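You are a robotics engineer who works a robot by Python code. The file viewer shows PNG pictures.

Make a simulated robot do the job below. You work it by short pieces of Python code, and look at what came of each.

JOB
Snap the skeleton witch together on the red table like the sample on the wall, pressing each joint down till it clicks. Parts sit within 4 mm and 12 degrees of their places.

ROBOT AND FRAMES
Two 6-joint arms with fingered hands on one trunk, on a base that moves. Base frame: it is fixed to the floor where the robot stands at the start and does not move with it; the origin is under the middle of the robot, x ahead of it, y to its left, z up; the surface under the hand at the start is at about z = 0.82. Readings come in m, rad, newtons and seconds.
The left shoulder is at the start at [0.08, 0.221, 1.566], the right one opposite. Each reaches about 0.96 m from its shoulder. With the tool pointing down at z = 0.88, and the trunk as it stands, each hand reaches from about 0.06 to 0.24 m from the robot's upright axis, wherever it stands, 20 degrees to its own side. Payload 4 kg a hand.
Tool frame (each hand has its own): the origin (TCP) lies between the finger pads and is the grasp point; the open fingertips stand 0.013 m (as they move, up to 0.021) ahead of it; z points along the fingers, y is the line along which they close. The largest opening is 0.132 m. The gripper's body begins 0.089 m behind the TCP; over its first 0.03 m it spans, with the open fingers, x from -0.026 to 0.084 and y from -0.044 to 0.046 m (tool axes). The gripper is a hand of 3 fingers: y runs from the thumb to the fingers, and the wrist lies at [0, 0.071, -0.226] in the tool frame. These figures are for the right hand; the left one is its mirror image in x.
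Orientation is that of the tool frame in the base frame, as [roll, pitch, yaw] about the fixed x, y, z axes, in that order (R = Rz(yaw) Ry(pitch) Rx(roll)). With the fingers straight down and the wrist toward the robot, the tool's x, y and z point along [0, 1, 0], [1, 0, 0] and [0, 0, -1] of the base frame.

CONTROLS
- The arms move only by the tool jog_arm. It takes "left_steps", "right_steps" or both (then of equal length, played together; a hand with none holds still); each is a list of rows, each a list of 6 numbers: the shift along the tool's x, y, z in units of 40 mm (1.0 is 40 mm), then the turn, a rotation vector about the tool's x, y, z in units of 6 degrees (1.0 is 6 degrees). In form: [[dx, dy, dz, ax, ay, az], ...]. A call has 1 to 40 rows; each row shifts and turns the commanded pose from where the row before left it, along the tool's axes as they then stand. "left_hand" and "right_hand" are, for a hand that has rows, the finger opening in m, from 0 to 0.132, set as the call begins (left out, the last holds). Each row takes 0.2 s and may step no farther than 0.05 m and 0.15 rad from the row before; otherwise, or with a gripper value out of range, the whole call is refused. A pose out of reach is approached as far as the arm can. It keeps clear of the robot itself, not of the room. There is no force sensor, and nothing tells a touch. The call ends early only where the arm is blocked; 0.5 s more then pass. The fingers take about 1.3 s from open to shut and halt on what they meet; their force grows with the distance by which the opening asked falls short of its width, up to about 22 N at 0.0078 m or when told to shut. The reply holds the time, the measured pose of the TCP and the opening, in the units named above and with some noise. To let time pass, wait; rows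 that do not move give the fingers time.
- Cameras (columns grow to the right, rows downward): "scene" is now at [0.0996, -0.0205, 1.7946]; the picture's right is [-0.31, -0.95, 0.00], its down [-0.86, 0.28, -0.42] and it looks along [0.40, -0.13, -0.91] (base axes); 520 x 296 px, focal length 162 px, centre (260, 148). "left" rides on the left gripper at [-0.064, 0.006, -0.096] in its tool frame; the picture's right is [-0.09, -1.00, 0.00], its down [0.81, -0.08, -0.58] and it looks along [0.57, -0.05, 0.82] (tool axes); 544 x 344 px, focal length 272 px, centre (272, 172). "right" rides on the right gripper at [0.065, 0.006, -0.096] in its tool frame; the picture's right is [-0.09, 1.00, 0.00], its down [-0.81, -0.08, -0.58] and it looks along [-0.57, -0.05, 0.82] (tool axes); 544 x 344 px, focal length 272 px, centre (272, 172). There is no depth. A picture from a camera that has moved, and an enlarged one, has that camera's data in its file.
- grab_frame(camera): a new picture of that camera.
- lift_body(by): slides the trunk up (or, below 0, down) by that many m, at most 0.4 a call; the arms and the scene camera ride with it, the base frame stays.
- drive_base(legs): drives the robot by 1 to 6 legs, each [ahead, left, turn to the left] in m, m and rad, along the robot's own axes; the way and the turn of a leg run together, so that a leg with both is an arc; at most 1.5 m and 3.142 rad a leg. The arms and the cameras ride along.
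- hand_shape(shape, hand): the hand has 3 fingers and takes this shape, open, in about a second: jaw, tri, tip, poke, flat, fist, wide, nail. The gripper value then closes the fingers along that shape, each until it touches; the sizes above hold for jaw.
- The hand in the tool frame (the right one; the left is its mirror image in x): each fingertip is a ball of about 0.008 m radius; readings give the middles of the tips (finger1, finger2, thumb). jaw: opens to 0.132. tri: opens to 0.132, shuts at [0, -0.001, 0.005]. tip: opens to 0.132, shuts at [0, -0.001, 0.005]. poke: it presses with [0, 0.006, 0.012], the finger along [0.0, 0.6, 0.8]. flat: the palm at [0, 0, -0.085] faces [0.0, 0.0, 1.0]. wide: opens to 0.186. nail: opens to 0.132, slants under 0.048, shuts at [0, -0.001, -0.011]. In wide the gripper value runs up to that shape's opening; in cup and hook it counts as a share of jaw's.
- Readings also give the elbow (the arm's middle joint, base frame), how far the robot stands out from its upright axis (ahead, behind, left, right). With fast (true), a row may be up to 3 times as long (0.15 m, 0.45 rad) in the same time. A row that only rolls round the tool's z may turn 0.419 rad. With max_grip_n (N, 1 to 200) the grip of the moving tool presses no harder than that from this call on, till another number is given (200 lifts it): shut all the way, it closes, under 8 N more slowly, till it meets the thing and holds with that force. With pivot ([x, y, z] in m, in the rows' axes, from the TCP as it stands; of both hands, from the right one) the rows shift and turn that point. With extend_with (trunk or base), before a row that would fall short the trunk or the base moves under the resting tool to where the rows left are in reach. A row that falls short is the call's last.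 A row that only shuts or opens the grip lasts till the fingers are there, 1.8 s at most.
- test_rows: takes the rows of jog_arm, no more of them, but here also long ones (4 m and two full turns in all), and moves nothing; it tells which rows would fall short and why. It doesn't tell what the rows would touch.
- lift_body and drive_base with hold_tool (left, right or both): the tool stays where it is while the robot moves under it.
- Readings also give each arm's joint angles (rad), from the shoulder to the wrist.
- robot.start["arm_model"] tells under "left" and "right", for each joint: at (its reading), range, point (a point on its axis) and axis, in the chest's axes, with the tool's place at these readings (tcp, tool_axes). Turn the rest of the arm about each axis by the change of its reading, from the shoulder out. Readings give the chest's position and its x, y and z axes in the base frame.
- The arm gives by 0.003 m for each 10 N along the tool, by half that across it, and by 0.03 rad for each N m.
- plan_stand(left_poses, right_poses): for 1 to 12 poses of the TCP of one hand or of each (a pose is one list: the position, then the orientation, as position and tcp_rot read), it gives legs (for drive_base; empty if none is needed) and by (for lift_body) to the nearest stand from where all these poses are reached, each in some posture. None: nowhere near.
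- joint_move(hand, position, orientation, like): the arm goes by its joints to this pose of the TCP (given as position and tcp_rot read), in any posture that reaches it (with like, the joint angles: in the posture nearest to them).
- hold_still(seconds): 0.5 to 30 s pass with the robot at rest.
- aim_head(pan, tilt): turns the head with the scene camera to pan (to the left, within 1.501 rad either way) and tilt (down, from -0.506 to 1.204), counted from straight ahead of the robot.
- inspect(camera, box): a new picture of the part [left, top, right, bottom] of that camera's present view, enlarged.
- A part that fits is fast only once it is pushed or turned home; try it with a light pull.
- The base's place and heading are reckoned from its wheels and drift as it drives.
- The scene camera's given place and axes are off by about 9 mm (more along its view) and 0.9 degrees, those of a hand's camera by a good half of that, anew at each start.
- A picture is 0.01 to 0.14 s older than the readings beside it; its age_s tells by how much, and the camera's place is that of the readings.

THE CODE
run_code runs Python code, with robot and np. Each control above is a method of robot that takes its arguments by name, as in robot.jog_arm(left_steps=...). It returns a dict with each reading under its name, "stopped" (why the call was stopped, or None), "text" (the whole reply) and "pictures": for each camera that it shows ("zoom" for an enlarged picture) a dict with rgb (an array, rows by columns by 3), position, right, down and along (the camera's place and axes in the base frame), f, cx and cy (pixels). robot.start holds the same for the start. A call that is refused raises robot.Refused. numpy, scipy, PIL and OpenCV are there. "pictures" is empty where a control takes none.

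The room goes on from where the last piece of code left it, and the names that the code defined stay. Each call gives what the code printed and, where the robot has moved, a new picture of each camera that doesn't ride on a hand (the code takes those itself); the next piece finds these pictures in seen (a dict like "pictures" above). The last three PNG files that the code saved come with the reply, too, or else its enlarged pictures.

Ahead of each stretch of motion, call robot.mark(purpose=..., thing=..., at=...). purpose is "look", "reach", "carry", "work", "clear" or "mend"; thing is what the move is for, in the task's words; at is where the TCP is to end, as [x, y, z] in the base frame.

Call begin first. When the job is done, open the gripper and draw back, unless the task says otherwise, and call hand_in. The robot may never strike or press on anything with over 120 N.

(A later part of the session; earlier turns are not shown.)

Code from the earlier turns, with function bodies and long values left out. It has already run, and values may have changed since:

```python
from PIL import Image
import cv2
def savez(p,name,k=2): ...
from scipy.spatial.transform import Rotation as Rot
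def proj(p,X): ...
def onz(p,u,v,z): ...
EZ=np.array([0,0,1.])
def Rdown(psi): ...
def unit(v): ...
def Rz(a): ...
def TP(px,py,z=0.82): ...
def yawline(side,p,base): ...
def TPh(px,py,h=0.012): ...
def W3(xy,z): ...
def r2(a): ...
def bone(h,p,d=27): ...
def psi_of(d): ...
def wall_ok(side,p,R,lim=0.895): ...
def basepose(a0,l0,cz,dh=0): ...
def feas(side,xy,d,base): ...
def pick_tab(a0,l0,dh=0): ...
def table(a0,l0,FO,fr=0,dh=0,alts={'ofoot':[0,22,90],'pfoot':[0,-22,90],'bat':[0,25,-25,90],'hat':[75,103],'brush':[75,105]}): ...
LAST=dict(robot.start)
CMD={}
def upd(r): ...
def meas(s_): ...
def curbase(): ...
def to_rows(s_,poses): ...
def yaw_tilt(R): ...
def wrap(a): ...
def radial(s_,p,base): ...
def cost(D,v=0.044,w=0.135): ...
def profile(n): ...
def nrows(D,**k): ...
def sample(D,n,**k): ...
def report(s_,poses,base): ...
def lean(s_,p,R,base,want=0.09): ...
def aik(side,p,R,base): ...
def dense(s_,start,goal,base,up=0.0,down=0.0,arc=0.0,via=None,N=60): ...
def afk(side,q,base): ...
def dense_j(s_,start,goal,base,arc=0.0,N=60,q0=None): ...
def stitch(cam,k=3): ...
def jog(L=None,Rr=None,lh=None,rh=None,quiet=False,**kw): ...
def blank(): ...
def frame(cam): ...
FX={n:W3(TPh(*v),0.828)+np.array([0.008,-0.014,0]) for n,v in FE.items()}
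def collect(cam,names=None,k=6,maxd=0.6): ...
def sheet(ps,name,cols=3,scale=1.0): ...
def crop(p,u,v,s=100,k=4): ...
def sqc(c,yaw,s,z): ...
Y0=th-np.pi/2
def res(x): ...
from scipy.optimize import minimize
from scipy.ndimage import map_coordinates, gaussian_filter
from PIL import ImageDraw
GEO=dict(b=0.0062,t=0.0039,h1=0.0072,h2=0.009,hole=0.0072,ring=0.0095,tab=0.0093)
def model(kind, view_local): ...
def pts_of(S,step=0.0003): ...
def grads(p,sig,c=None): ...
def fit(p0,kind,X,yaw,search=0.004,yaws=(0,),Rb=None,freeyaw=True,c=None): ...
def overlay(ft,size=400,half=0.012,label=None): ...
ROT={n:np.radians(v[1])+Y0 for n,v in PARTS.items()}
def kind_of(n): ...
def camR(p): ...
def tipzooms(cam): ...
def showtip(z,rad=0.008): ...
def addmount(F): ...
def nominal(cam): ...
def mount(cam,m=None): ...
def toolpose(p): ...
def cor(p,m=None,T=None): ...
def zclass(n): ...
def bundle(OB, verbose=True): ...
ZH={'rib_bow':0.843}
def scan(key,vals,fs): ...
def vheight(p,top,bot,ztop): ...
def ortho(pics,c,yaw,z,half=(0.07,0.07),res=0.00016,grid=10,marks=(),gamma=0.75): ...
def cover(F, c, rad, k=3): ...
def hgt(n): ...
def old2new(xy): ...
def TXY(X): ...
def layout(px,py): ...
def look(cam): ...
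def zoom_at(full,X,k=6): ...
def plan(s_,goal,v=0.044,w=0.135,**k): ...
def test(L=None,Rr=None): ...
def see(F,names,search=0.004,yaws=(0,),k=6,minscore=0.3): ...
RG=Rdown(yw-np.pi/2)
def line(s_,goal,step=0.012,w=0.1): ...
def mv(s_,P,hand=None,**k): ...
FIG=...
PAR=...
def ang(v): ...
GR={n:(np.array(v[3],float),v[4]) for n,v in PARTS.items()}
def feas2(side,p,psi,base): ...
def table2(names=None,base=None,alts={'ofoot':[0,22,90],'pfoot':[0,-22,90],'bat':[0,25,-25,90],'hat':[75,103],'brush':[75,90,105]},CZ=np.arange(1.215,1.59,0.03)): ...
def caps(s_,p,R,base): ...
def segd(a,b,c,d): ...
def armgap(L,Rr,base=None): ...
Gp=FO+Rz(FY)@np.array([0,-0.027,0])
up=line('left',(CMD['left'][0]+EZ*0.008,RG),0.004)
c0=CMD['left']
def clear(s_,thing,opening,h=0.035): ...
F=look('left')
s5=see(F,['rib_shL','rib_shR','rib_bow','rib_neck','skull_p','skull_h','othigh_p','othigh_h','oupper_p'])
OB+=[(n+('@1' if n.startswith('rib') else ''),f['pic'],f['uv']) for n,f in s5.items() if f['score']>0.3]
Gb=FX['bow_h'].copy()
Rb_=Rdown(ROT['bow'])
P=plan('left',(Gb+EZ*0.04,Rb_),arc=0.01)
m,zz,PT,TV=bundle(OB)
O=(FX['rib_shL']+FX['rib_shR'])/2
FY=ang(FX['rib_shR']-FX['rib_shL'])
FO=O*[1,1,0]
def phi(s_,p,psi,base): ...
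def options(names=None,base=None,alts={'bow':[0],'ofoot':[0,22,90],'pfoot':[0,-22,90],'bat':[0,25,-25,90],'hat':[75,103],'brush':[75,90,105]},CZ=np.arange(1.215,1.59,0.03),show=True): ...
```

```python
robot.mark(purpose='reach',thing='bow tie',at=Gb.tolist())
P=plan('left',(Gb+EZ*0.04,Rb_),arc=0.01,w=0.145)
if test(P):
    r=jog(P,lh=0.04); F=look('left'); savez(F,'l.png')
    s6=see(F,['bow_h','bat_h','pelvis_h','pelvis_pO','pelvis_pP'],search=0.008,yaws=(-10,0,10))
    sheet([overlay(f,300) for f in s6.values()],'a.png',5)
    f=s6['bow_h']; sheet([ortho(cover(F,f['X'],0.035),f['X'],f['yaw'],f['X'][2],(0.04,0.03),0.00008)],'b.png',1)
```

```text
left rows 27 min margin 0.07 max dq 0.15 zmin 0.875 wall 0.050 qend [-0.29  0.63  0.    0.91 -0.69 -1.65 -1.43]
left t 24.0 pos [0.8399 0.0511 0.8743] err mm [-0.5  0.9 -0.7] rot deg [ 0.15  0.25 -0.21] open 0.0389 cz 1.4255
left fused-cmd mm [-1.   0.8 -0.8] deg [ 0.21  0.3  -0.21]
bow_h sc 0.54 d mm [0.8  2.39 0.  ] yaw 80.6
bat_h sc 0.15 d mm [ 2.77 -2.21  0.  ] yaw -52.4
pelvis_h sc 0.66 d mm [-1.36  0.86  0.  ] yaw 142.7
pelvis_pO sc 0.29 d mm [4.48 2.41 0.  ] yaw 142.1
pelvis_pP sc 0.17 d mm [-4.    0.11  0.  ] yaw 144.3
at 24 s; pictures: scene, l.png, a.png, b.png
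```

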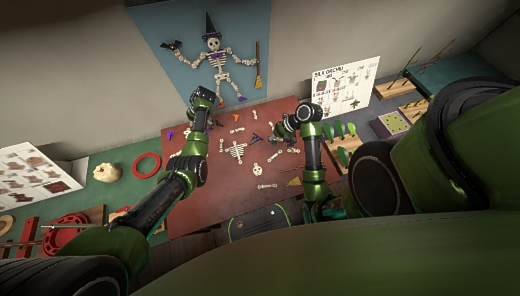

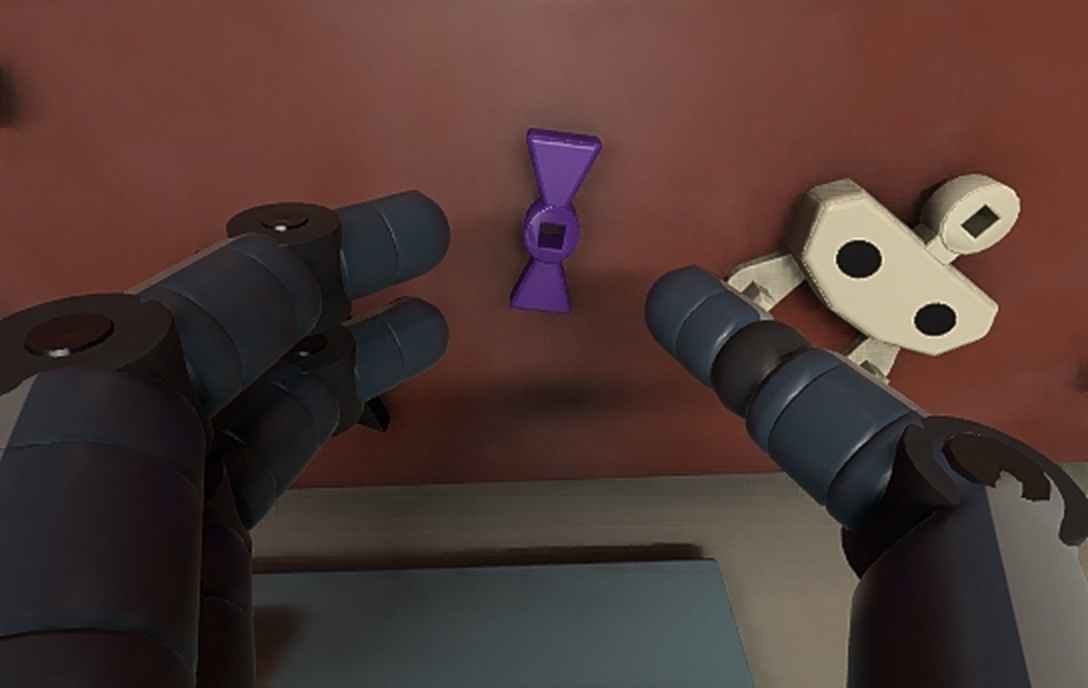

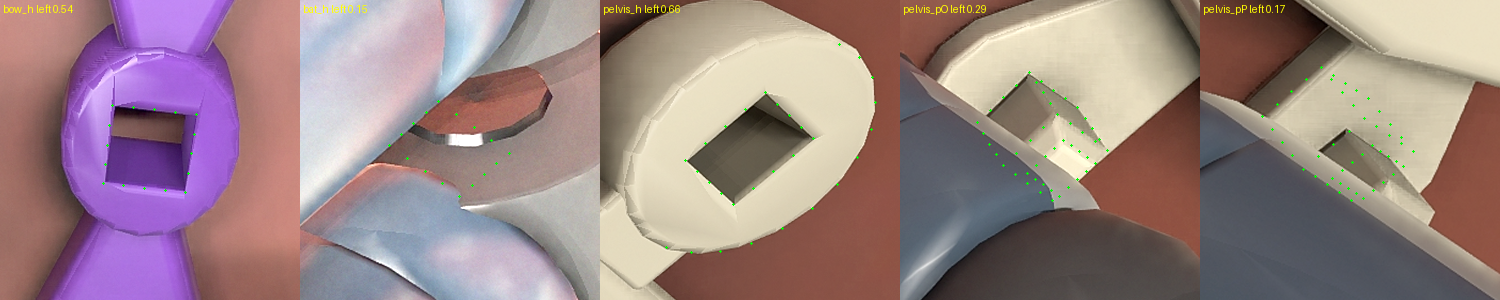

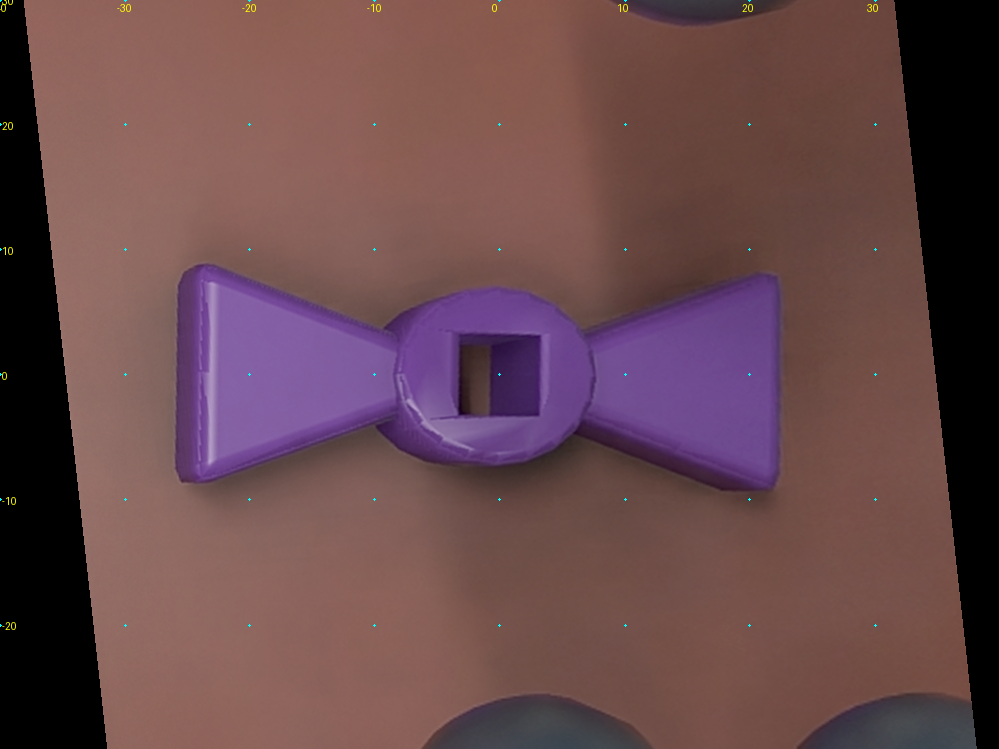

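```python
def fit_z(f,zs,kind=None):
    q=cor(f['pic']); out=[]
    for z in zs:
        g=fit(f['pic'],kind or f['kind'],onz(q,*f['uv'],z),f['yaw'],search=0.001); out.append(g)
    print([(round(float(z),4),round(float(g['score']),3)) for z,g in zip(zs,out)]); return max(out,key=lambda g:g['score'])
fb=fit_z(s6['bow_h'],np.arange(0.824,0.838,0.002)); print(fb['X'],np.degrees(fb['yaw']-Y0))
zb=zoom_at(F,fb['X']+Rz(fb['yaw'])@np.array([-0.012,0,0]),5); savez(zb,'a.png',2)
```

```text
[(0.824, 0.467), (0.826, 0.488), (0.828, 0.548), (0.83, 0.623), (0.832, 0.633), (0.834, 0.584), (0.836, 0.503), (0.838, 0.412)]
[0.842459   0.05227278 0.832     ] 79.85795122947303
at 24 s; pictures: a.png
```

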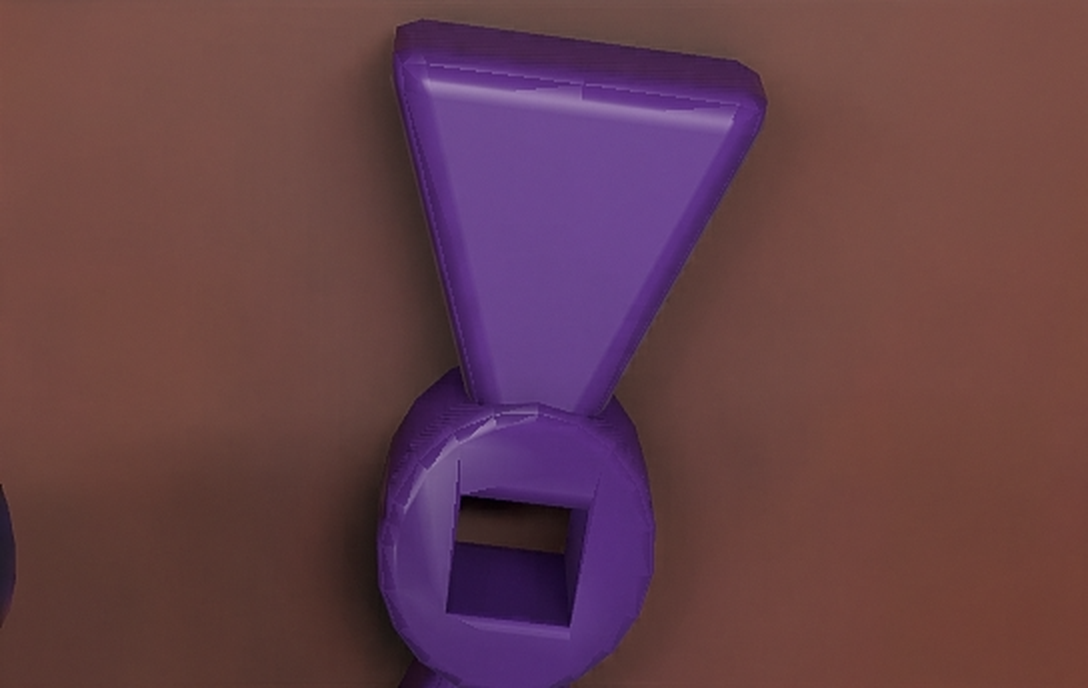

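```python
def sync(cam,F): CMD[cam]=F['T']
sync('left',F); ZH['bow_h']=0.8312; FX['bow_h']=onz(cor(fb['pic']),*fb['uv'],0.8312); ROT['bow']=fb['yaw']
OB+=[('bow_h',fb['pic'],fb['uv']),('pelvis_h',s6['pelvis_h']['pic'],s6['pelvis_h']['uv'])]
FX['pelvis_h']=s6['pelvis_h']['X']; ROT['pelvis']=s6['pelvis_h']['yaw']
Gb=FX['bow_h'].copy(); Gb[2]=0.8342; Rb_=Rdown(ROT['bow'])
def descend(s_,goal,hand=None):
    p0,R0_=CMD[s_]; p1,R1_=goal; h=p0[2]-p1[2]; dr=Rot.from_matrix(R0_.T@R1_).as_rotvec(); P=[]
    for a,b in((0.3,0.6),(0.65,1),(0.9,1),(1,1)):
        p=p0+(p1-p0)*b; p[2]=p0[2]-h*a; P.append((p,R0_@Rot.from_rotvec(dr*b).as_matrix()))
    return mv(s_,P,hand=hand)
r=descend('left',(Gb,Rb_),hand=0.028); F=look('left'); s7=see(F,['bow_h']); savez(F,'l.png')
OB+=[('bow_h',s7['bow_h']['pic'],s7['bow_h']['uv'])]
fb2=fit_z(s7['bow_h'],np.arange(0.828,0.836,0.001)); print(r['left_fingertips'])
```

```text
left t 25.1 pos [0.8424 0.0525 0.8345] err mm [-0.4  0.3  0.3] rot deg [-0.12 -0.2   0.38] open 0.0285 cz 1.4254
left fused-cmd mm [-0.7  0.4  0.5] deg [-0.04 -0.16  0.36]
bow_h sc 0.58 d mm [-0.96  0.6   0.  ] yaw 79.7
[(0.828, 0.438), (0.829, 0.492), (0.83, 0.552), (0.831, 0.576), (0.832, 0.567), (0.833, 0.53), (0.834, 0.48), (0.835, 0.441), (0.836, 0.408)]
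[[-0.0118, 0.0203, 0.0049], [0.0121, 0.022, 0.0052], [-0.0001, -0.0233, 0.0041]]
at 25 s; pictures: scene, l.png
```

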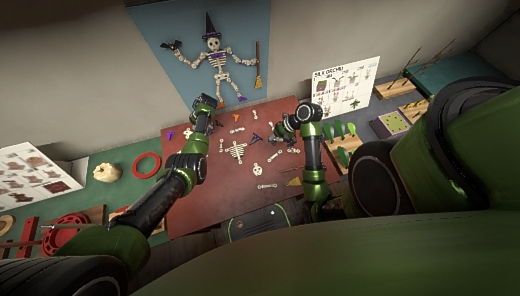

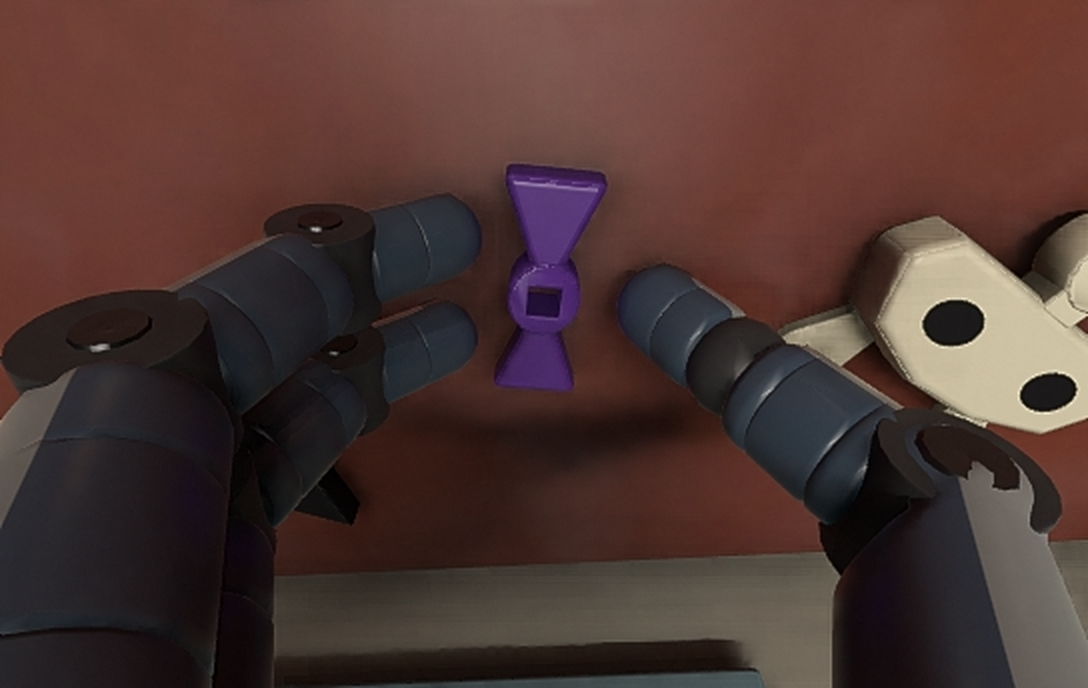

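```python
r=mv('left',[CMD['left']],hand=0.0); print(r['left_fingertips']); F=look('left'); s8=see(F,['bow_h'],yaws=(-5,0,5)); savez(F,'l.png'); sheet([overlay(s7['bow_h']),overlay(s8['bow_h'])],'a.png',2)
fb3=fit_z(s8['bow_h'],np.arange(0.828,0.836,0.001))
def inhand(f):
    p,R=f['pic']['T']; return R.T@(f['X']-p),R.T@f['Rb']@Rz(f['yaw'])
HX,HR=inhand(s8['bow_h']); print(HX*1e3,np.round(HR,3))
```

```text
left t 26.5 pos [0.8422 0.0521 0.8354] err mm [-0.6 -0.1  1.2] rot deg [-0.17 -0.3   0.38] open 0.01 cz 1.4255
[[-0.0123, 0.0137, 0.0054], [0.0119, 0.0125, 0.0054], [0.0002, -0.0111, 0.0036]]
left fused-cmd mm [-0.4  0.3  1.1] deg [-0.16 -0.25  0.37]
bow_h sc 0.45 d mm [-0.67 -1.61  0.  ] yaw 75.7
[(0.828, 0.397), (0.829, 0.403), (0.83, 0.407), (0.831, 0.444), (0.832, 0.471), (0.833, 0.477), (0.834, 0.459), (0.835, 0.426), (0.836, 0.408)]
[0.57184798 1.7961112  4.09913753] [[ 0.997  0.079  0.005]
 [ 0.079 -0.997  0.001]
 [ 0.005 -0.    -1.   ]]
at 27 s; pictures: scene, l.png, a.png
```

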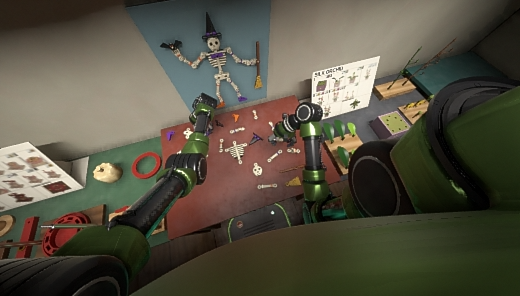

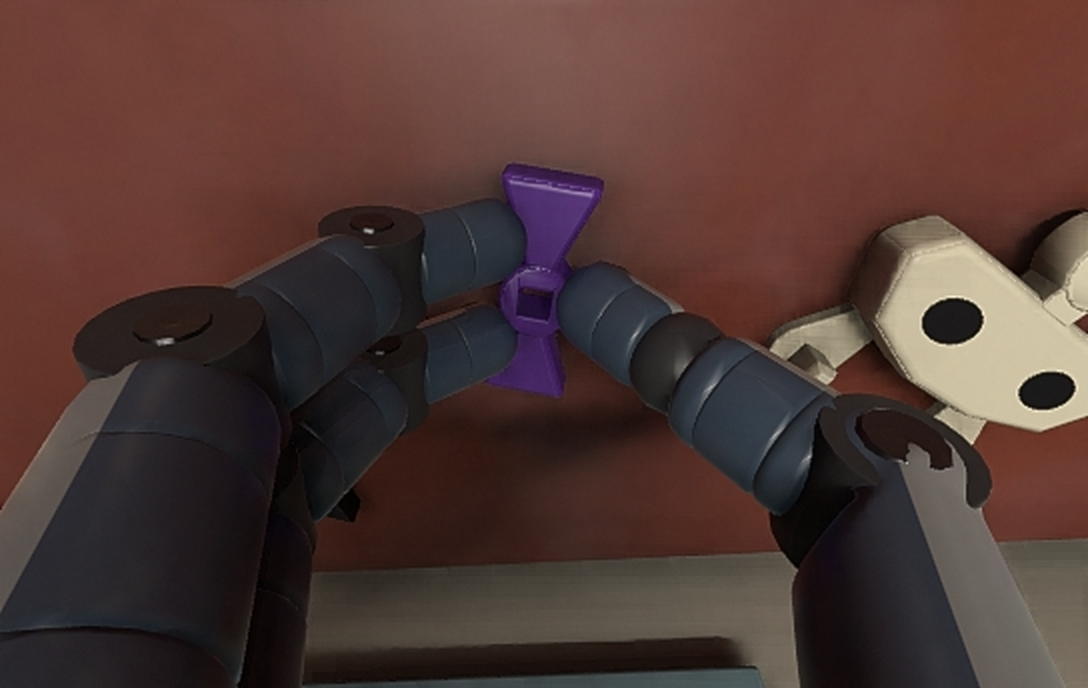

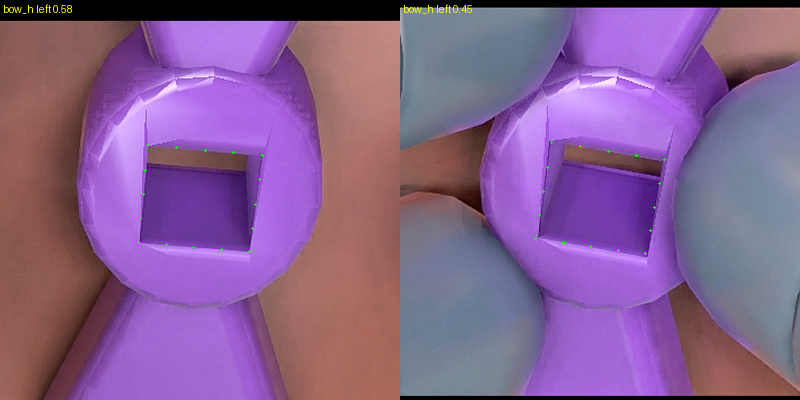

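```python
def hole_pts(depth,cam_local,ring=None,extra=None):
    h=GEO['hole']/2; o=np.array([[-1,1],[1,1],[1,-1],[-1,-1]])*h; T=np.c_[o,np.zeros(4)]; B=np.c_[o,np.full(4,-depth)]; S=[]
    for i in range(4): S+=[(T[i],T[(i+1)%4],1.0)]
    P,D,W=pts_of(S,0.00025); S=[]
    for i in range(4): S+=[(B[i],B[(i+1)%4],0.8),(T[i],B[i],0.8)]
    P2,D2,W2=pts_of(S,0.00025); d=cam_local-P2; Q=P2+d*(-P2[:,2:]/d[:,2:]); ok=(np.abs(Q[:,:2])<h-0.0003).all(1)
    P,D,W=np.r_[P,P2[ok]],np.r_[D,D2[ok]],np.r_[W,W2[ok]]
    if extra:
        P3,D3,W3_=pts_of(extra,0.0005); P,D,W=np.r_[P,P3],np.r_[D,D3],np.r_[W,W3_]
    return P,D,W
def fit6(p0,X,R,depth,tilts=(-12,-6,0,6,12),c=0.05,extra=None,zsd=0.001):
    p=cor(p0); ppm=p['f']/((X-p['position'])@p['along']); X=np.array(X,float); vd=unit(X-p['position']); e1=unit(np.cross(vd,p['down'])); e2=np.cross(vd,e1); E=np.c_[e1,e2,vd]
    G_={}
    for sig in (0.00015*ppm,0.00006*ppm):
        ux,uy,w=grads(p0,max(sig,0.9),c); G_[sig]=(w*(ux*ux-uy*uy),w*2*ux*uy)
    def pose(x): return X+E@(x[:3]*[1e-3,1e-3,4e-3]),R@Rot.from_rotvec(x[3:]*0.15).as_matrix()
    def sc(x,sig,M=None):
        Xp,Rp=pose(x); P,D,W=M or hole_pts(depth,Rp.T@(p['position']-Xp),extra=extra); Q=Xp+P@Rp.T; uv=proj(p,Q); d=proj(p,Q+1e-4*D@Rp.T)-uv; L=np.linalg.norm(d,axis=1); d/=L[:,None]+1e-12; L=L/(1e-4*ppm)
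        co=[uv[:,1]-0.5,uv[:,0]-0.5]; C2,S2=G_[sig]
        return np.sum(W*L*((d[:,1]**2-d[:,0]**2)*map_coordinates(C2,co,order=1)-2*d[:,0]*d[:,1]*map_coordinates(S2,co,order=1)))/130-0.004*(x[2]*4e-3/zsd)**2
    s1_,s2_=list(G_); c0=sorted([(sc(np.r_[0,0,0,np.radians([a,b])/0.15,0],s1_),a,b) for a in np.arange(-18,19,2.) for b in np.arange(-18,19,2.)],reverse=True)
    best=None
    for _,a,b in c0[:1]+c0[3:12:4]:
        x=np.r_[0,0,0,np.radians([a,b])/0.15,0]
        for sig in (s1_,s2_):
            Xp,Rp=pose(x); M=hole_pts(depth,Rp.T@(p['position']-Xp),extra=extra)
            x=minimize(lambda x:-sc(x,sig,M),x,method='Nelder-Mead',options=dict(initial_simplex=x+np.r_[np.zeros((1,6)),np.eye(6)*0.12],xatol=0.004,fatol=1e-4,maxfev=900)).x
        v=sc(x,s2_)
        if best is None or v>best[0]: best=(v,x)
    Xp,Rp=pose(best[1]); return dict(X=Xp,R=Rp,score=best[0],pic=p0,depth=depth,ppm=ppm,extra=extra)
def overlay6(g,size=500,half=0.009):
    p=cor(g['pic']); u,v=proj(p,g['X']); s=half*g['ppm']; k=size/(2*s); A=np.array([[k,0,-(u-s)*k+0.5*k-0.5],[0,k,-(v-s)*k+0.5*k-0.5]])
    im=cv2.warpAffine(p['rgb'],A,(size,size),flags=cv2.INTER_CUBIC); gq=np.percentile(im,98); im=Image.fromarray((255*np.clip(im/max(gq,30)*0.9,0,1)**0.7).astype(np.uint8)); d=ImageDraw.Draw(im)
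    P,D,W=hole_pts(g['depth'],g['R'].T@(p['position']-g['X']),extra=g['extra'])
    for q in (proj(p,g['X']+P[::3]@g['R'].T)-[u-s,v-s])*k: d.ellipse([q[0]-1.5,q[1]-1.5,q[0]+0.5,q[1]+0.5],fill=(0,255,0))
    return dict(rgb=np.array(im))
def desc6(g):
    p,R=g['pic']['T']; z=R.T@g['R'][:,2]; print('sc %.2f'%g['score'],'top(tool)',np.round(R.T@(g['X']-p)*1e3,2),'bottom(tool)',np.round(R.T@(g['X']-g['R'][:,2]*g['depth']-p)*1e3,2),'lean toward tool x,y deg',np.round(np.degrees(z[:2]),1),'world z',round(g['X'][2],4),'yaw %.1f'%np.degrees(ang(g['R'][:,0])-Y0))
gs=[]
for f,dp in ((s7['bow_h'],0.009),(s7['bow_h'],0.010),(s8['bow_h'],0.0095)):
    g=fit6(f['pic'],f['X'],Rz(f['yaw']),dp); desc6(g); gs.append(g)
sheet([overlay6(g) for g in gs],'a.png',3)
```

```text
sc 0.71 top(tool) [-0.42 -0.04  3.41] bottom(tool) [-4.500e-01  1.000e-02  1.241e+01] lean toward tool x,y deg [ 0.2 -0.3] world z 0.8313 yaw 79.8
sc 0.71 top(tool) [-0.25 -0.05  3.69] bottom(tool) [-0.16 -0.05 13.69] lean toward tool x,y deg [-0.5 -0. ] world z 0.831 yaw 79.8
sc 0.70 top(tool) [-0.22  1.89  2.77] bottom(tool) [-0.31  0.62 12.18] lean toward tool x,y deg [0.6 7.7] world z 0.8325 yaw 78.0
at 27 s; pictures: a.png
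```

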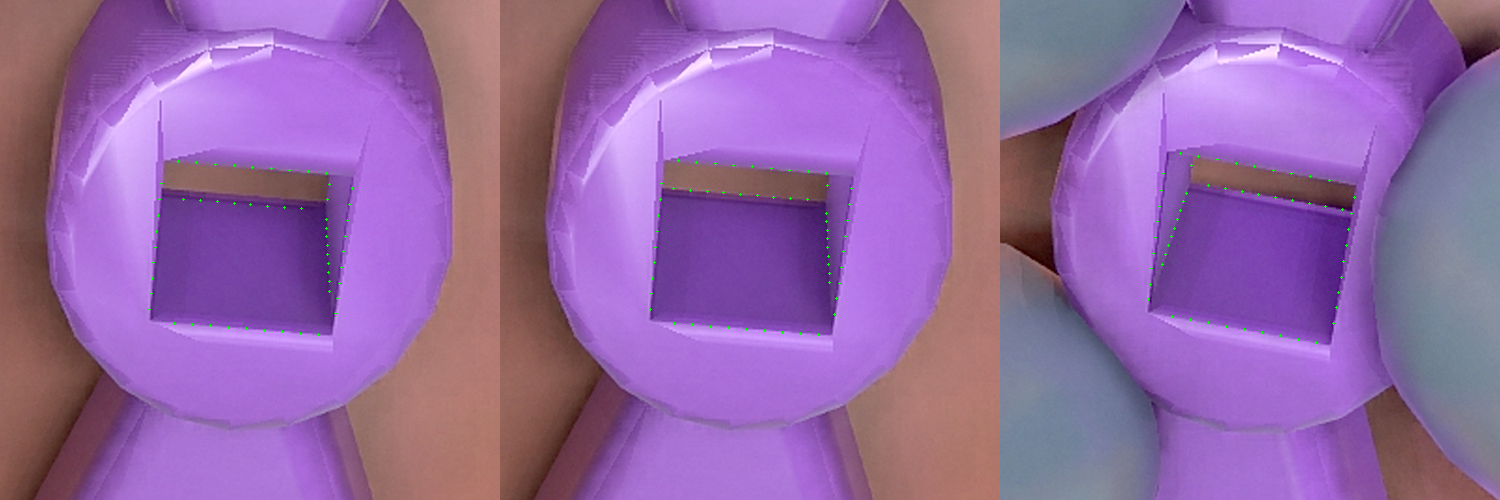

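```python
def inhand6(g):
    p,R=g['pic']['T']; return R.T@(g['X']-p),R.T@g['R']
HX,HR=inhand6(gs[-1])
def tool_for(holetop,yaw,HX,HR):
    R=Rz(yaw)@HR.T; return np.array(holetop)-R@HX,R
def carry(s_,thing,seat,hover,up=0.03,down=0.0,arc=0.0,w=0.145,run=True,other=None):
    robot.mark(purpose='carry',thing=thing,at=[float(x) for x in seat[0]])
    c0=CMD[s_]; U=[(c0[0]+EZ*h,c0[1]) for h in (0.003,0.010)]; CMD[s_]=U[-1]
    P=U+plan(s_,hover,up=up,down=down,arc=arc,w=w,v=0.04); CMD[s_]=c0
    L,Rr=(P,other) if s_=='left' else (other,P)
    print('rows',len(P),'gap %.3f'%armgap(L,Rr),'max tilt',round(max(np.degrees(np.linalg.norm(yaw_tilt(R)[1])) for p,R in P)))
    if run and len(P)<=40 and test(L,Rr): return jog(L,Rr)
    return P
seat=tool_for(FX['rib_bow']+EZ*0.001,FY,HX,HR); print(seat[0],np.degrees(yaw_tilt(seat[1])[1]))
xh=seat[1][:,0]*[1,1,0]
hover=(seat[0]+EZ*0.042+xh*0.024,seat[1])
print(aik('left',*seat,curbase()))
r=carry('left','bow tie',seat,hover,up=0.04)
F=look('left'); savez(F,'l.png'); s9=see(F,['rib_bow','rib_shR','rib_shL','rib_neck','rib_spine'])
p,R=F['T']; z=zoom_at(F,p+R@HX); g=fit6(z,p+R@HX,R@HR,0.0095); desc6(g)
sheet([overlay(f,300) for f in s9.values()]+[overlay6(g,300)],'a.png',6)
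```

```text
[ 0.66378226 -0.03922943  0.84816405] [1.20636749 7.64569798 0.        ]
(array([-0.53318343,  0.20221786,  0.        ,  1.5183109 , -0.30773439,
       -1.24103802, -2.53170309]), np.float64(0.47026690687453243))
left rows 13 min margin 0.36 max dq 0.14 zmin 0.858 wall 0.052 qend [-0.58  0.25  0.    1.58 -0.32 -1.35 -2.52]
rows 15 gap 0.089 max tilt 8
left t 30.1 pos [ 0.6564 -0.0629  0.8893] err mm [-1.9 -0.3 -0.9] rot deg [-0.16 -0.44  0.28] open 0.0076 cz 1.425
left fused-cmd mm [-1.  -0.3 -1.8] deg [-0.07 -0.48  0.29]
rib_bow sc 0.43 d mm [0.49 1.55 0.  ] yaw 0.3
rib_shR sc 0.02 d mm [-3.71  1.98  0.  ] yaw 0.5
rib_neck sc 0.42 d mm [0.07 1.63 0.  ] yaw -0.4
rib_spine sc 0.47 d mm [0.69 1.33 0.  ] yaw 0.0
sc 0.19 top(tool) [-0.25  3.27  2.61] bottom(tool) [ 4.45 -1.43  9.4 ] lean toward tool x,y deg [-28.3  28.3] world z 0.8862 yaw -21.0
at 30 s; pictures: scene, l.png, a.png
```

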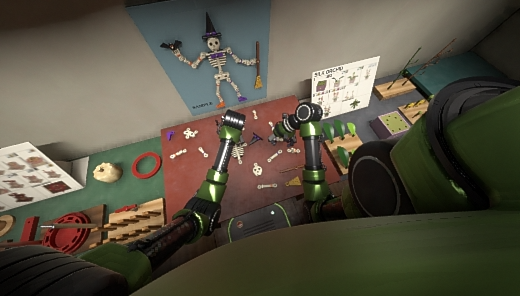

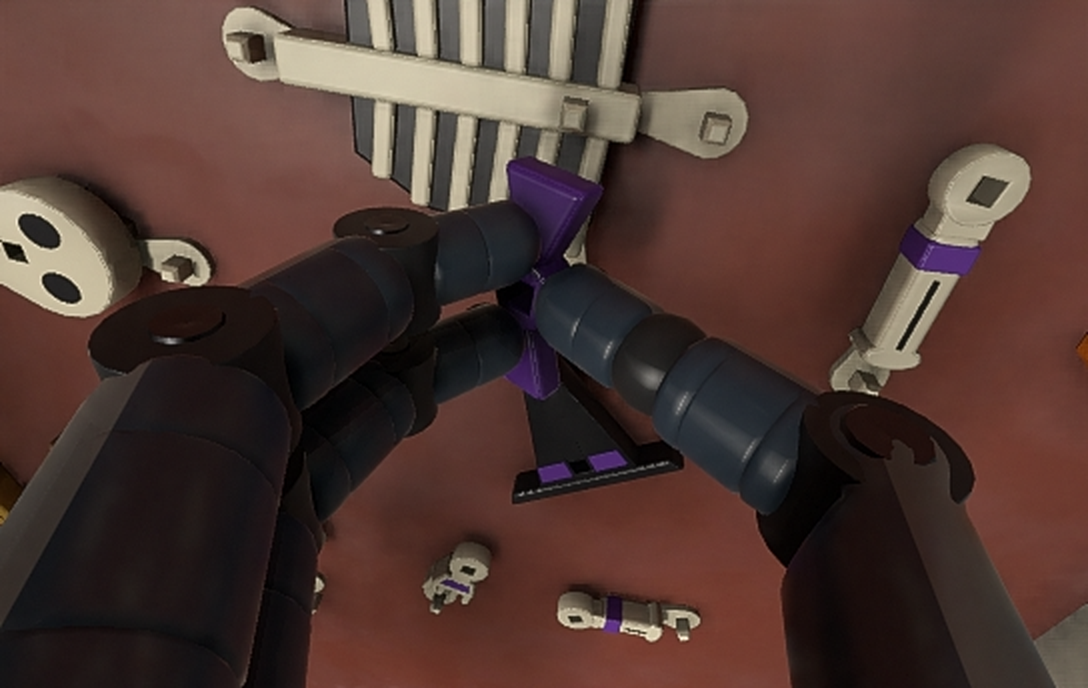

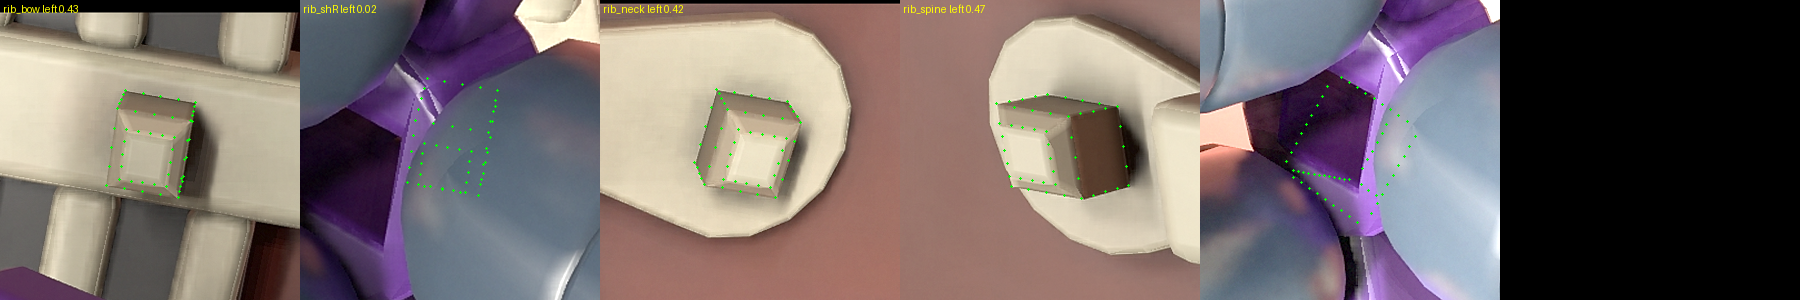

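```python
OB+=[(n+'@1',s9[n]['pic'],s9[n]['uv']) for n in ('rib_bow','rib_neck','rib_spine')]
s10=see(F,['skull_h','skull_p','pshin_h','pfore_h','phand_h','pfore_p','hat_h'],search=0.006,yaws=(-6,0,6))
OB+=[(n,s10[n]['pic'],s10[n]['uv']) for n in s10 if s10[n]['score']>0.4 and n!='hat_h']
base=curbase()
for xy in [(-0.26,0.585),(-0.25,0.60),(-0.255,0.76),(-0.139,0.648)]:
    print(xy,[(d,round(float(aik('left',W3(xy,0.834),Rdown(psi_of(d)),base)[1]),2)) for d in (-10,0,5,10,20,80,90,95,100,110)])
best=None
for roll in (25,35,45,55):
    R0h=R@HR@Rot.from_rotvec([np.radians(roll-7.7),0,0]).as_matrix()
    for dy in (0.002,0.004,0.006):
        g=fit6(z,p+R@(HX+[0,dy,0.001]),R0h,0.0095)
        if best is None or g['score']>best['score']: best=g
desc6(best); z3=zoom_at(F,p+R@HX,3)
sheet([overlay6(best,344),z3]+[overlay(f,344) for f in s10.values()],'a.png',3)
```

```text
skull_h sc 0.78 d mm [0.55 1.37 0.  ] yaw -2.9
skull_p sc 0.49 d mm [0.61 1.46 0.  ] yaw -3.1
pshin_h sc 0.61 d mm [-1.64  1.58  0.  ] yaw 84.9
pfore_h sc 0.69 d mm [-0.85  4.17  0.  ] yaw 117.6
phand_h sc 0.65 d mm [-0.98  3.18  0.  ] yaw -15.4
pfore_p sc 0.46 d mm [2.33 2.69 0.  ] yaw 117.3
hat_h sc 0.70 d mm [0.47 3.55 0.  ] yaw 122.7
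(-0.26, 0.585) [(-10, 0.04), (0, 0.28), (5, 0.4), (10, 0.5), (20, 0.7), (80, 0.14), (90, 0.04), (95, -0.0), (100, -0.05), (110, -0.13)]
(-0.25, 0.6) [(-10, 0.06), (0, 0.3), (5, 0.41), (10, 0.51), (20, 0.71), (80, 0.15), (90, 0.05), (95, 0.0), (100, -0.04), (110, -0.12)]
(-0.255, 0.76) [(-10, -0.08), (0, 0.17), (5, 0.29), (10, 0.4), (20, 0.61), (80, 0.39), (90, 0.31), (95, 0.27), (100, 0.24), (110, 0.18)]
(-0.139, 0.648) [(-10, 0.3), (0, 0.52), (5, 0.62), (10, 0.71), (20, 0.73), (80, 0.14), (90, 0.06), (95, 0.02), (100, -0.02), (110, -0.08)]
sc 0.27 top(tool) [-0.24  4.09  4.02] bottom(tool) [ 3.41 -3.31  8.73] lean toward tool x,y deg [-22.   44.6] world z 0.8849 yaw -9.9
at 30 s; pictures: a.png
```

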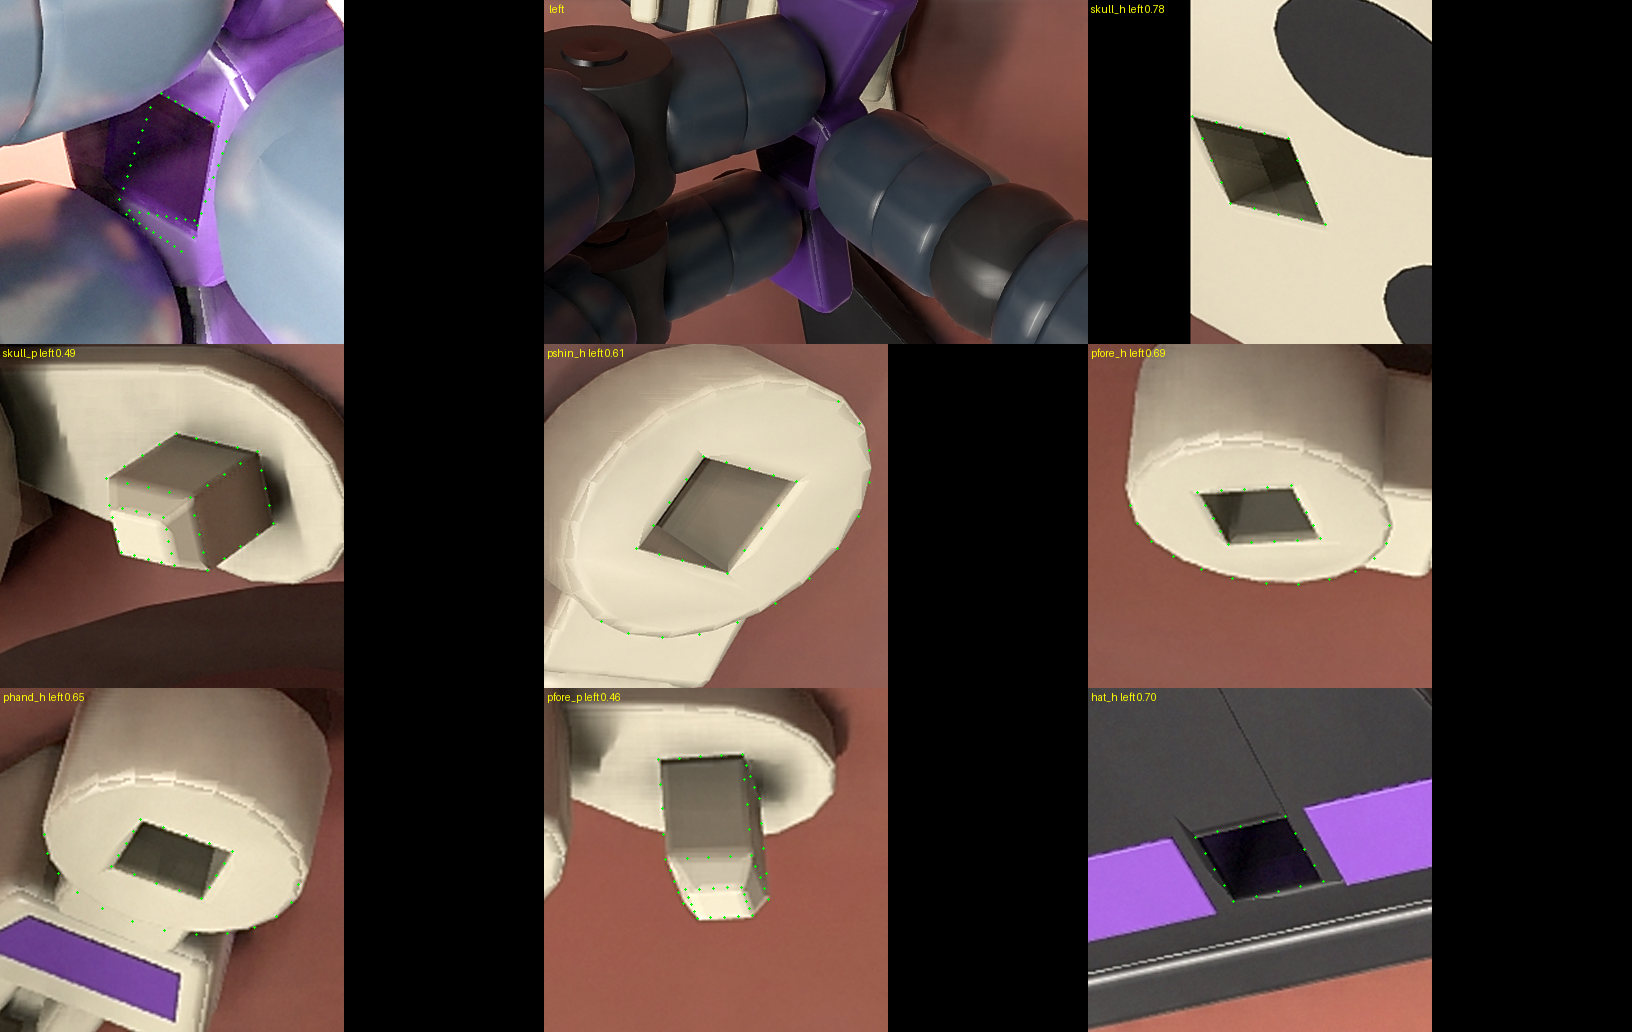

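```python
for cz in (1.425,1.44,1.46):
    print(cz,[(z_,round(float(aik('left',W3((-0.139,0.648),z_),Rdown(psi_of(90)),(*base[:3],cz))[1]),3)) for z_ in (0.845,0.85,0.86,0.88)])
print([(z_,round(float(aik('left',W3((-0.139,0.648),z_),Rdown(psi_of(-90)),base)[1]),3)) for z_ in (0.845,0.85,0.86,0.88)])
for n in ('pshin_h','pfore_h','phand_h','pfore_p'): ROT[n.split('_')[0]]=s10[n]['yaw']
m,zz,PT,TV=bundle(OB); MOUNT=m; ZH.update(zz)
```

```text
1.425 [(0.845, 0.028), (0.85, 0.015), (0.86, -0.009), (0.88, -0.056)]
1.44 [(0.845, 0.066), (0.85, 0.053), (0.86, 0.028), (0.88, -0.021)]
1.46 [(0.845, 0.119), (0.85, 0.106), (0.86, 0.079), (0.88, 0.028)]
[(0.845, 0.577), (0.85, 0.565), (0.86, 0.542), (0.88, 0.497)]
left [ 8.16 -0.83  6.24] [0.11 0.08 0.07] sd [0.48 0.44 0.75] [0.11 0.11 0.12]
right [  0.79  -2.65 -12.51] [0.12 0.27 0.12] sd [0.76 0.55 1.02] [0.13 0.14 0.12]
{'bow_h': (0.8245, 5.8), 'brush_h': (0.8342, 1.0), 'peg': (0.8333, 0.8), 'pelvis_h': (0.833, 20.0), 'rib_bow': (0.8442, 1.0), 'ring': (0.8343, 0.9), 'skull_h': (0.8396, 0.9)}
rms mm 0.03703423486538164 tips 0.5697471253937924 view rms 0.25736326821146027 0.01337736112809981
[('rib_bow', 'left', 6.2, [0.12, -0.02]), ('rib_bow', 'right', 6.2, [0.08, 0.09]), ('skull_p', 'right', 6.2, [0.04, -0.11]), ('othigh_p', 'right', 8.4, [-0.06, 0.1])]
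at 30 s; pictures: none, as the robot has not moved
```

```python
ZH['bow_h']=0.8305; OB=[o for o in OB if o[0] not in('bow_h',)]
for n in PT:
    if n.endswith('@1'): FX[n[:-2]]=PT[n].copy()
    elif not n.startswith('rib') and n not in('bow_h','pelvis_h'): FX[n]=PT[n].copy()
ZT=0.821
Rt=Rdown(psi_of(0))@Rot.from_rotvec([np.radians(7.7),0,0]).as_matrix(); print(np.degrees(yaw_tilt(Rt)[1]),np.degrees(yaw_tilt(CMD['left'][1])[1]))
if yaw_tilt(Rt)[1]@yaw_tilt(CMD['left'][1])[1]<0: Rt=Rdown(psi_of(0))@Rot.from_rotvec([-np.radians(7.7),0,0]).as_matrix()
Gt=W3((-0.255,0.595),0.8385)
robot.mark(purpose='mend',thing='bow tie',at=Gt.tolist())
P=plan('left',(Gt+EZ*0.006,Rt),down=0.035,v=0.035)+[(Gt+EZ*0.002,Rt),(Gt,Rt)]
print(np.round([np.r_[TXY(p),p[2]] for p,R in P],3))
if test(P):
    r=jog(P); F=look('left'); savez(F,'a.png')
```

```text
[-2.05125958 -7.42174738 -0.        ] [1.20636749 7.64569798 0.        ]
left rows 7 min margin 0.21 max dq 0.08 zmin 0.845 wall 0.188 qend [-0.34 -0.06  0.    1.83 -0.19 -1.23 -2.78]
[[-0.127  0.646  0.889]
 [-0.15   0.637  0.887]
 [-0.18   0.625  0.885]
 [-0.211  0.613  0.882]
 [-0.241  0.601  0.875]
 [-0.255  0.595  0.858]
 [-0.255  0.595  0.844]
 [-0.255  0.595  0.84 ]
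 [-0.255  0.595  0.838]]
left t 32.3 pos [0.6394 0.0876 0.8392] err mm [-2.   0.3  0.7] rot deg [0.   0.01 0.31] open 0.0078 cz 1.4252
left fused-cmd mm [-1.3  0.1  1.2] deg [-0.02 -0.03  0.32]
at 32 s; pictures: scene, a.png
```

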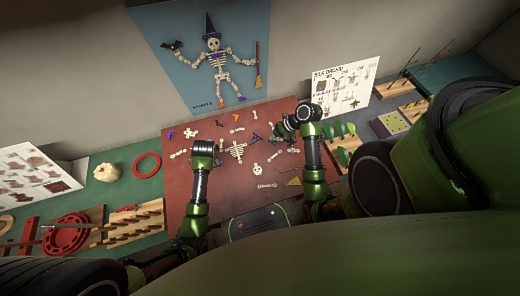

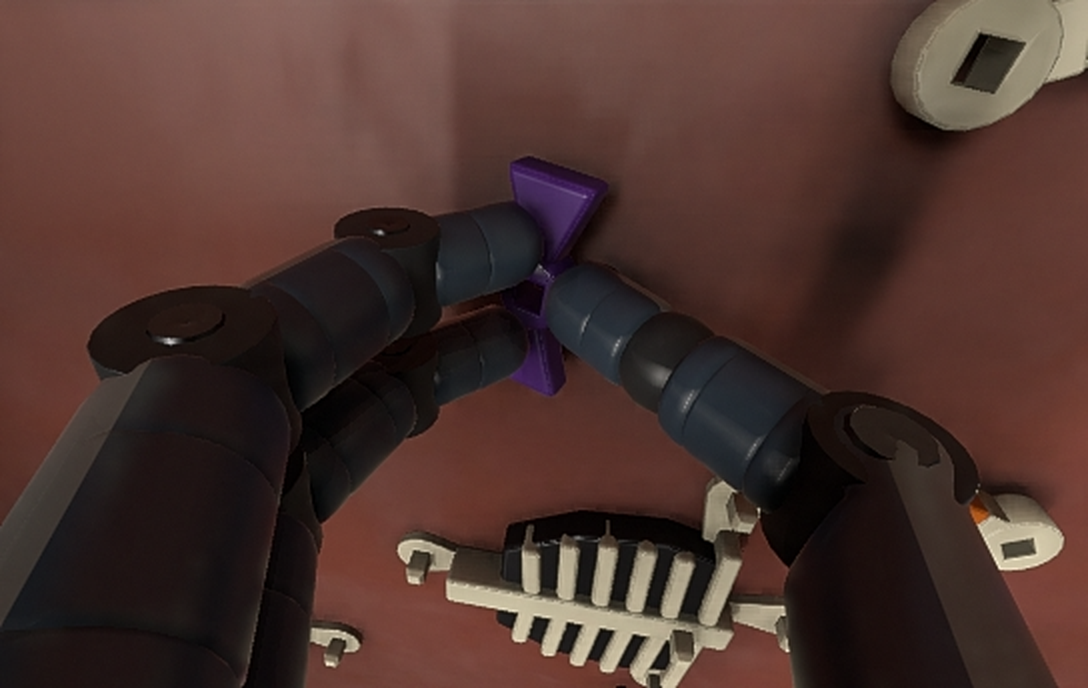

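```python
def lift(by):
    z0=LAST['chest position'][2]; r=upd(robot.lift_body(by=float(by))); print('cz',z0,'->',r['chest position'][2],r['stopped'])
    for c in CMD: CMD[c]=(CMD[c][0]+EZ*(r['chest position'][2]-z0),CMD[c][1])
    return r
r=mv('left',[CMD['left']],hand=0.032); F=look('left'); savez(F,'a.png')
```

```text
left t 33.5 pos [0.6397 0.0866 0.8389] err mm [-1.7 -0.7  0.4] rot deg [-0.18  0.    0.43] open 0.033 cz 1.4251
left fused-cmd mm [-1.1 -1.  -0.2] deg [-0.09  0.    0.48]
at 34 s; pictures: scene, a.png
```

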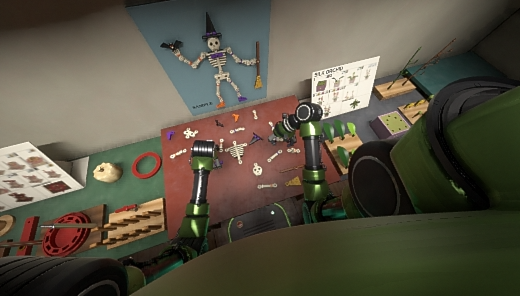

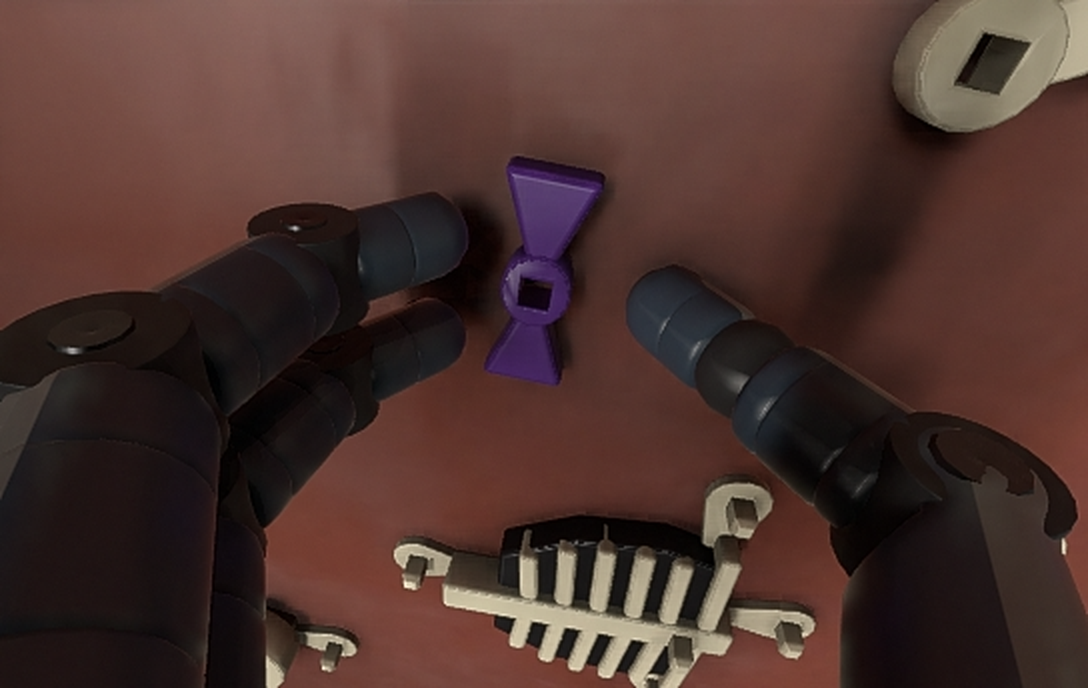

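```python
FX['bow_h']=W3((-0.255,0.594),ZH['bow_h']); ROT['bow']=psi_of(0)
s11=see(F,['bow_h'],search=0.006,yaws=(-8,-4,0,4,8)); fb=s11['bow_h']; FX['bow_h']=fb['X']; ROT['bow']=fb['yaw']
s12=see(F,['rib_spine','rib_neck','rib_shL','pupper_h'],search=0.006)
OB+=[(n+('@1' if n.startswith('rib') else ''),f['pic'],f['uv']) for n,f in s12.items() if f['score']>0.38]
sheet([ortho(cover(F,fb['X'],0.03),fb['X'],fb['yaw'],ZT+0.0085,(0.035,0.02),0.00008)],'b.png',1)
sync('left',F)
Gb=FX['bow_h'].copy(); Gb[2]=0.8335
def RtoolLevel(psi,span):
    # thumb's tip sits 1.2 mm short of the fingers': roll so that all three are level
    return Rdown(psi)@Rot.from_rotvec([-np.arctan2(0.0013,span),0,0]).as_matrix()
Rb_=RtoolLevel(ROT['bow']+np.pi/2,0.064); print((Rb_@np.array([0,0.032,0.0052]))[2],(Rb_@np.array([0,-0.032,0.0039]))[2])
robot.mark(purpose='mend',thing='bow tie',at=Gb.tolist())
r=lift(0.036)
P=plan('left',(Gb+EZ*0.022,Rb_),w=0.145); print(armgap(P,None))
if test(P):
    r=jog(P,lh=0.062); F=look('left'); savez(F,'a.png'); s11=see(F,['bow_h'],yaws=(-3,0,3))
```

```text
bow_h sc 0.68 d mm [-3.41 -1.29  0.  ] yaw -2.7
rib_spine sc 0.48 d mm [ 0.53 -0.8   0.  ] yaw 0.2
rib_neck sc 0.44 d mm [ 0.92 -0.27  0.  ] yaw -0.4
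rib_shL sc 0.49 d mm [ 0.6  -0.55  0.  ] yaw -0.4
pupper_h sc 0.61 d mm [-1.64 -0.29  0.  ] yaw 174.9
-0.00454906163069878 -0.00454906163069878
cz 1.4251 -> 1.4622 None
left rows 13 min margin 0.11 max dq 0.15 zmin 0.856 wall 0.240 qend [-0.46  0.09  0.    1.56 -0.65 -1.89 -1.28]
0.13871408984393901
left t 37.7 pos [0.6363 0.0868 0.8531] err mm [-0.8  0.5 -2.4] rot deg [ 0.13 -0.28 -0.26] open 0.0616 cz 1.4621
left fused-cmd mm [-0.7  1.2 -1.7] deg [ 0.12 -0.25 -0.23]
bow_h sc 0.61 d mm [-1.49  1.7   0.  ] yaw -3.2
at 38 s; pictures: scene, b.png, a.png
```

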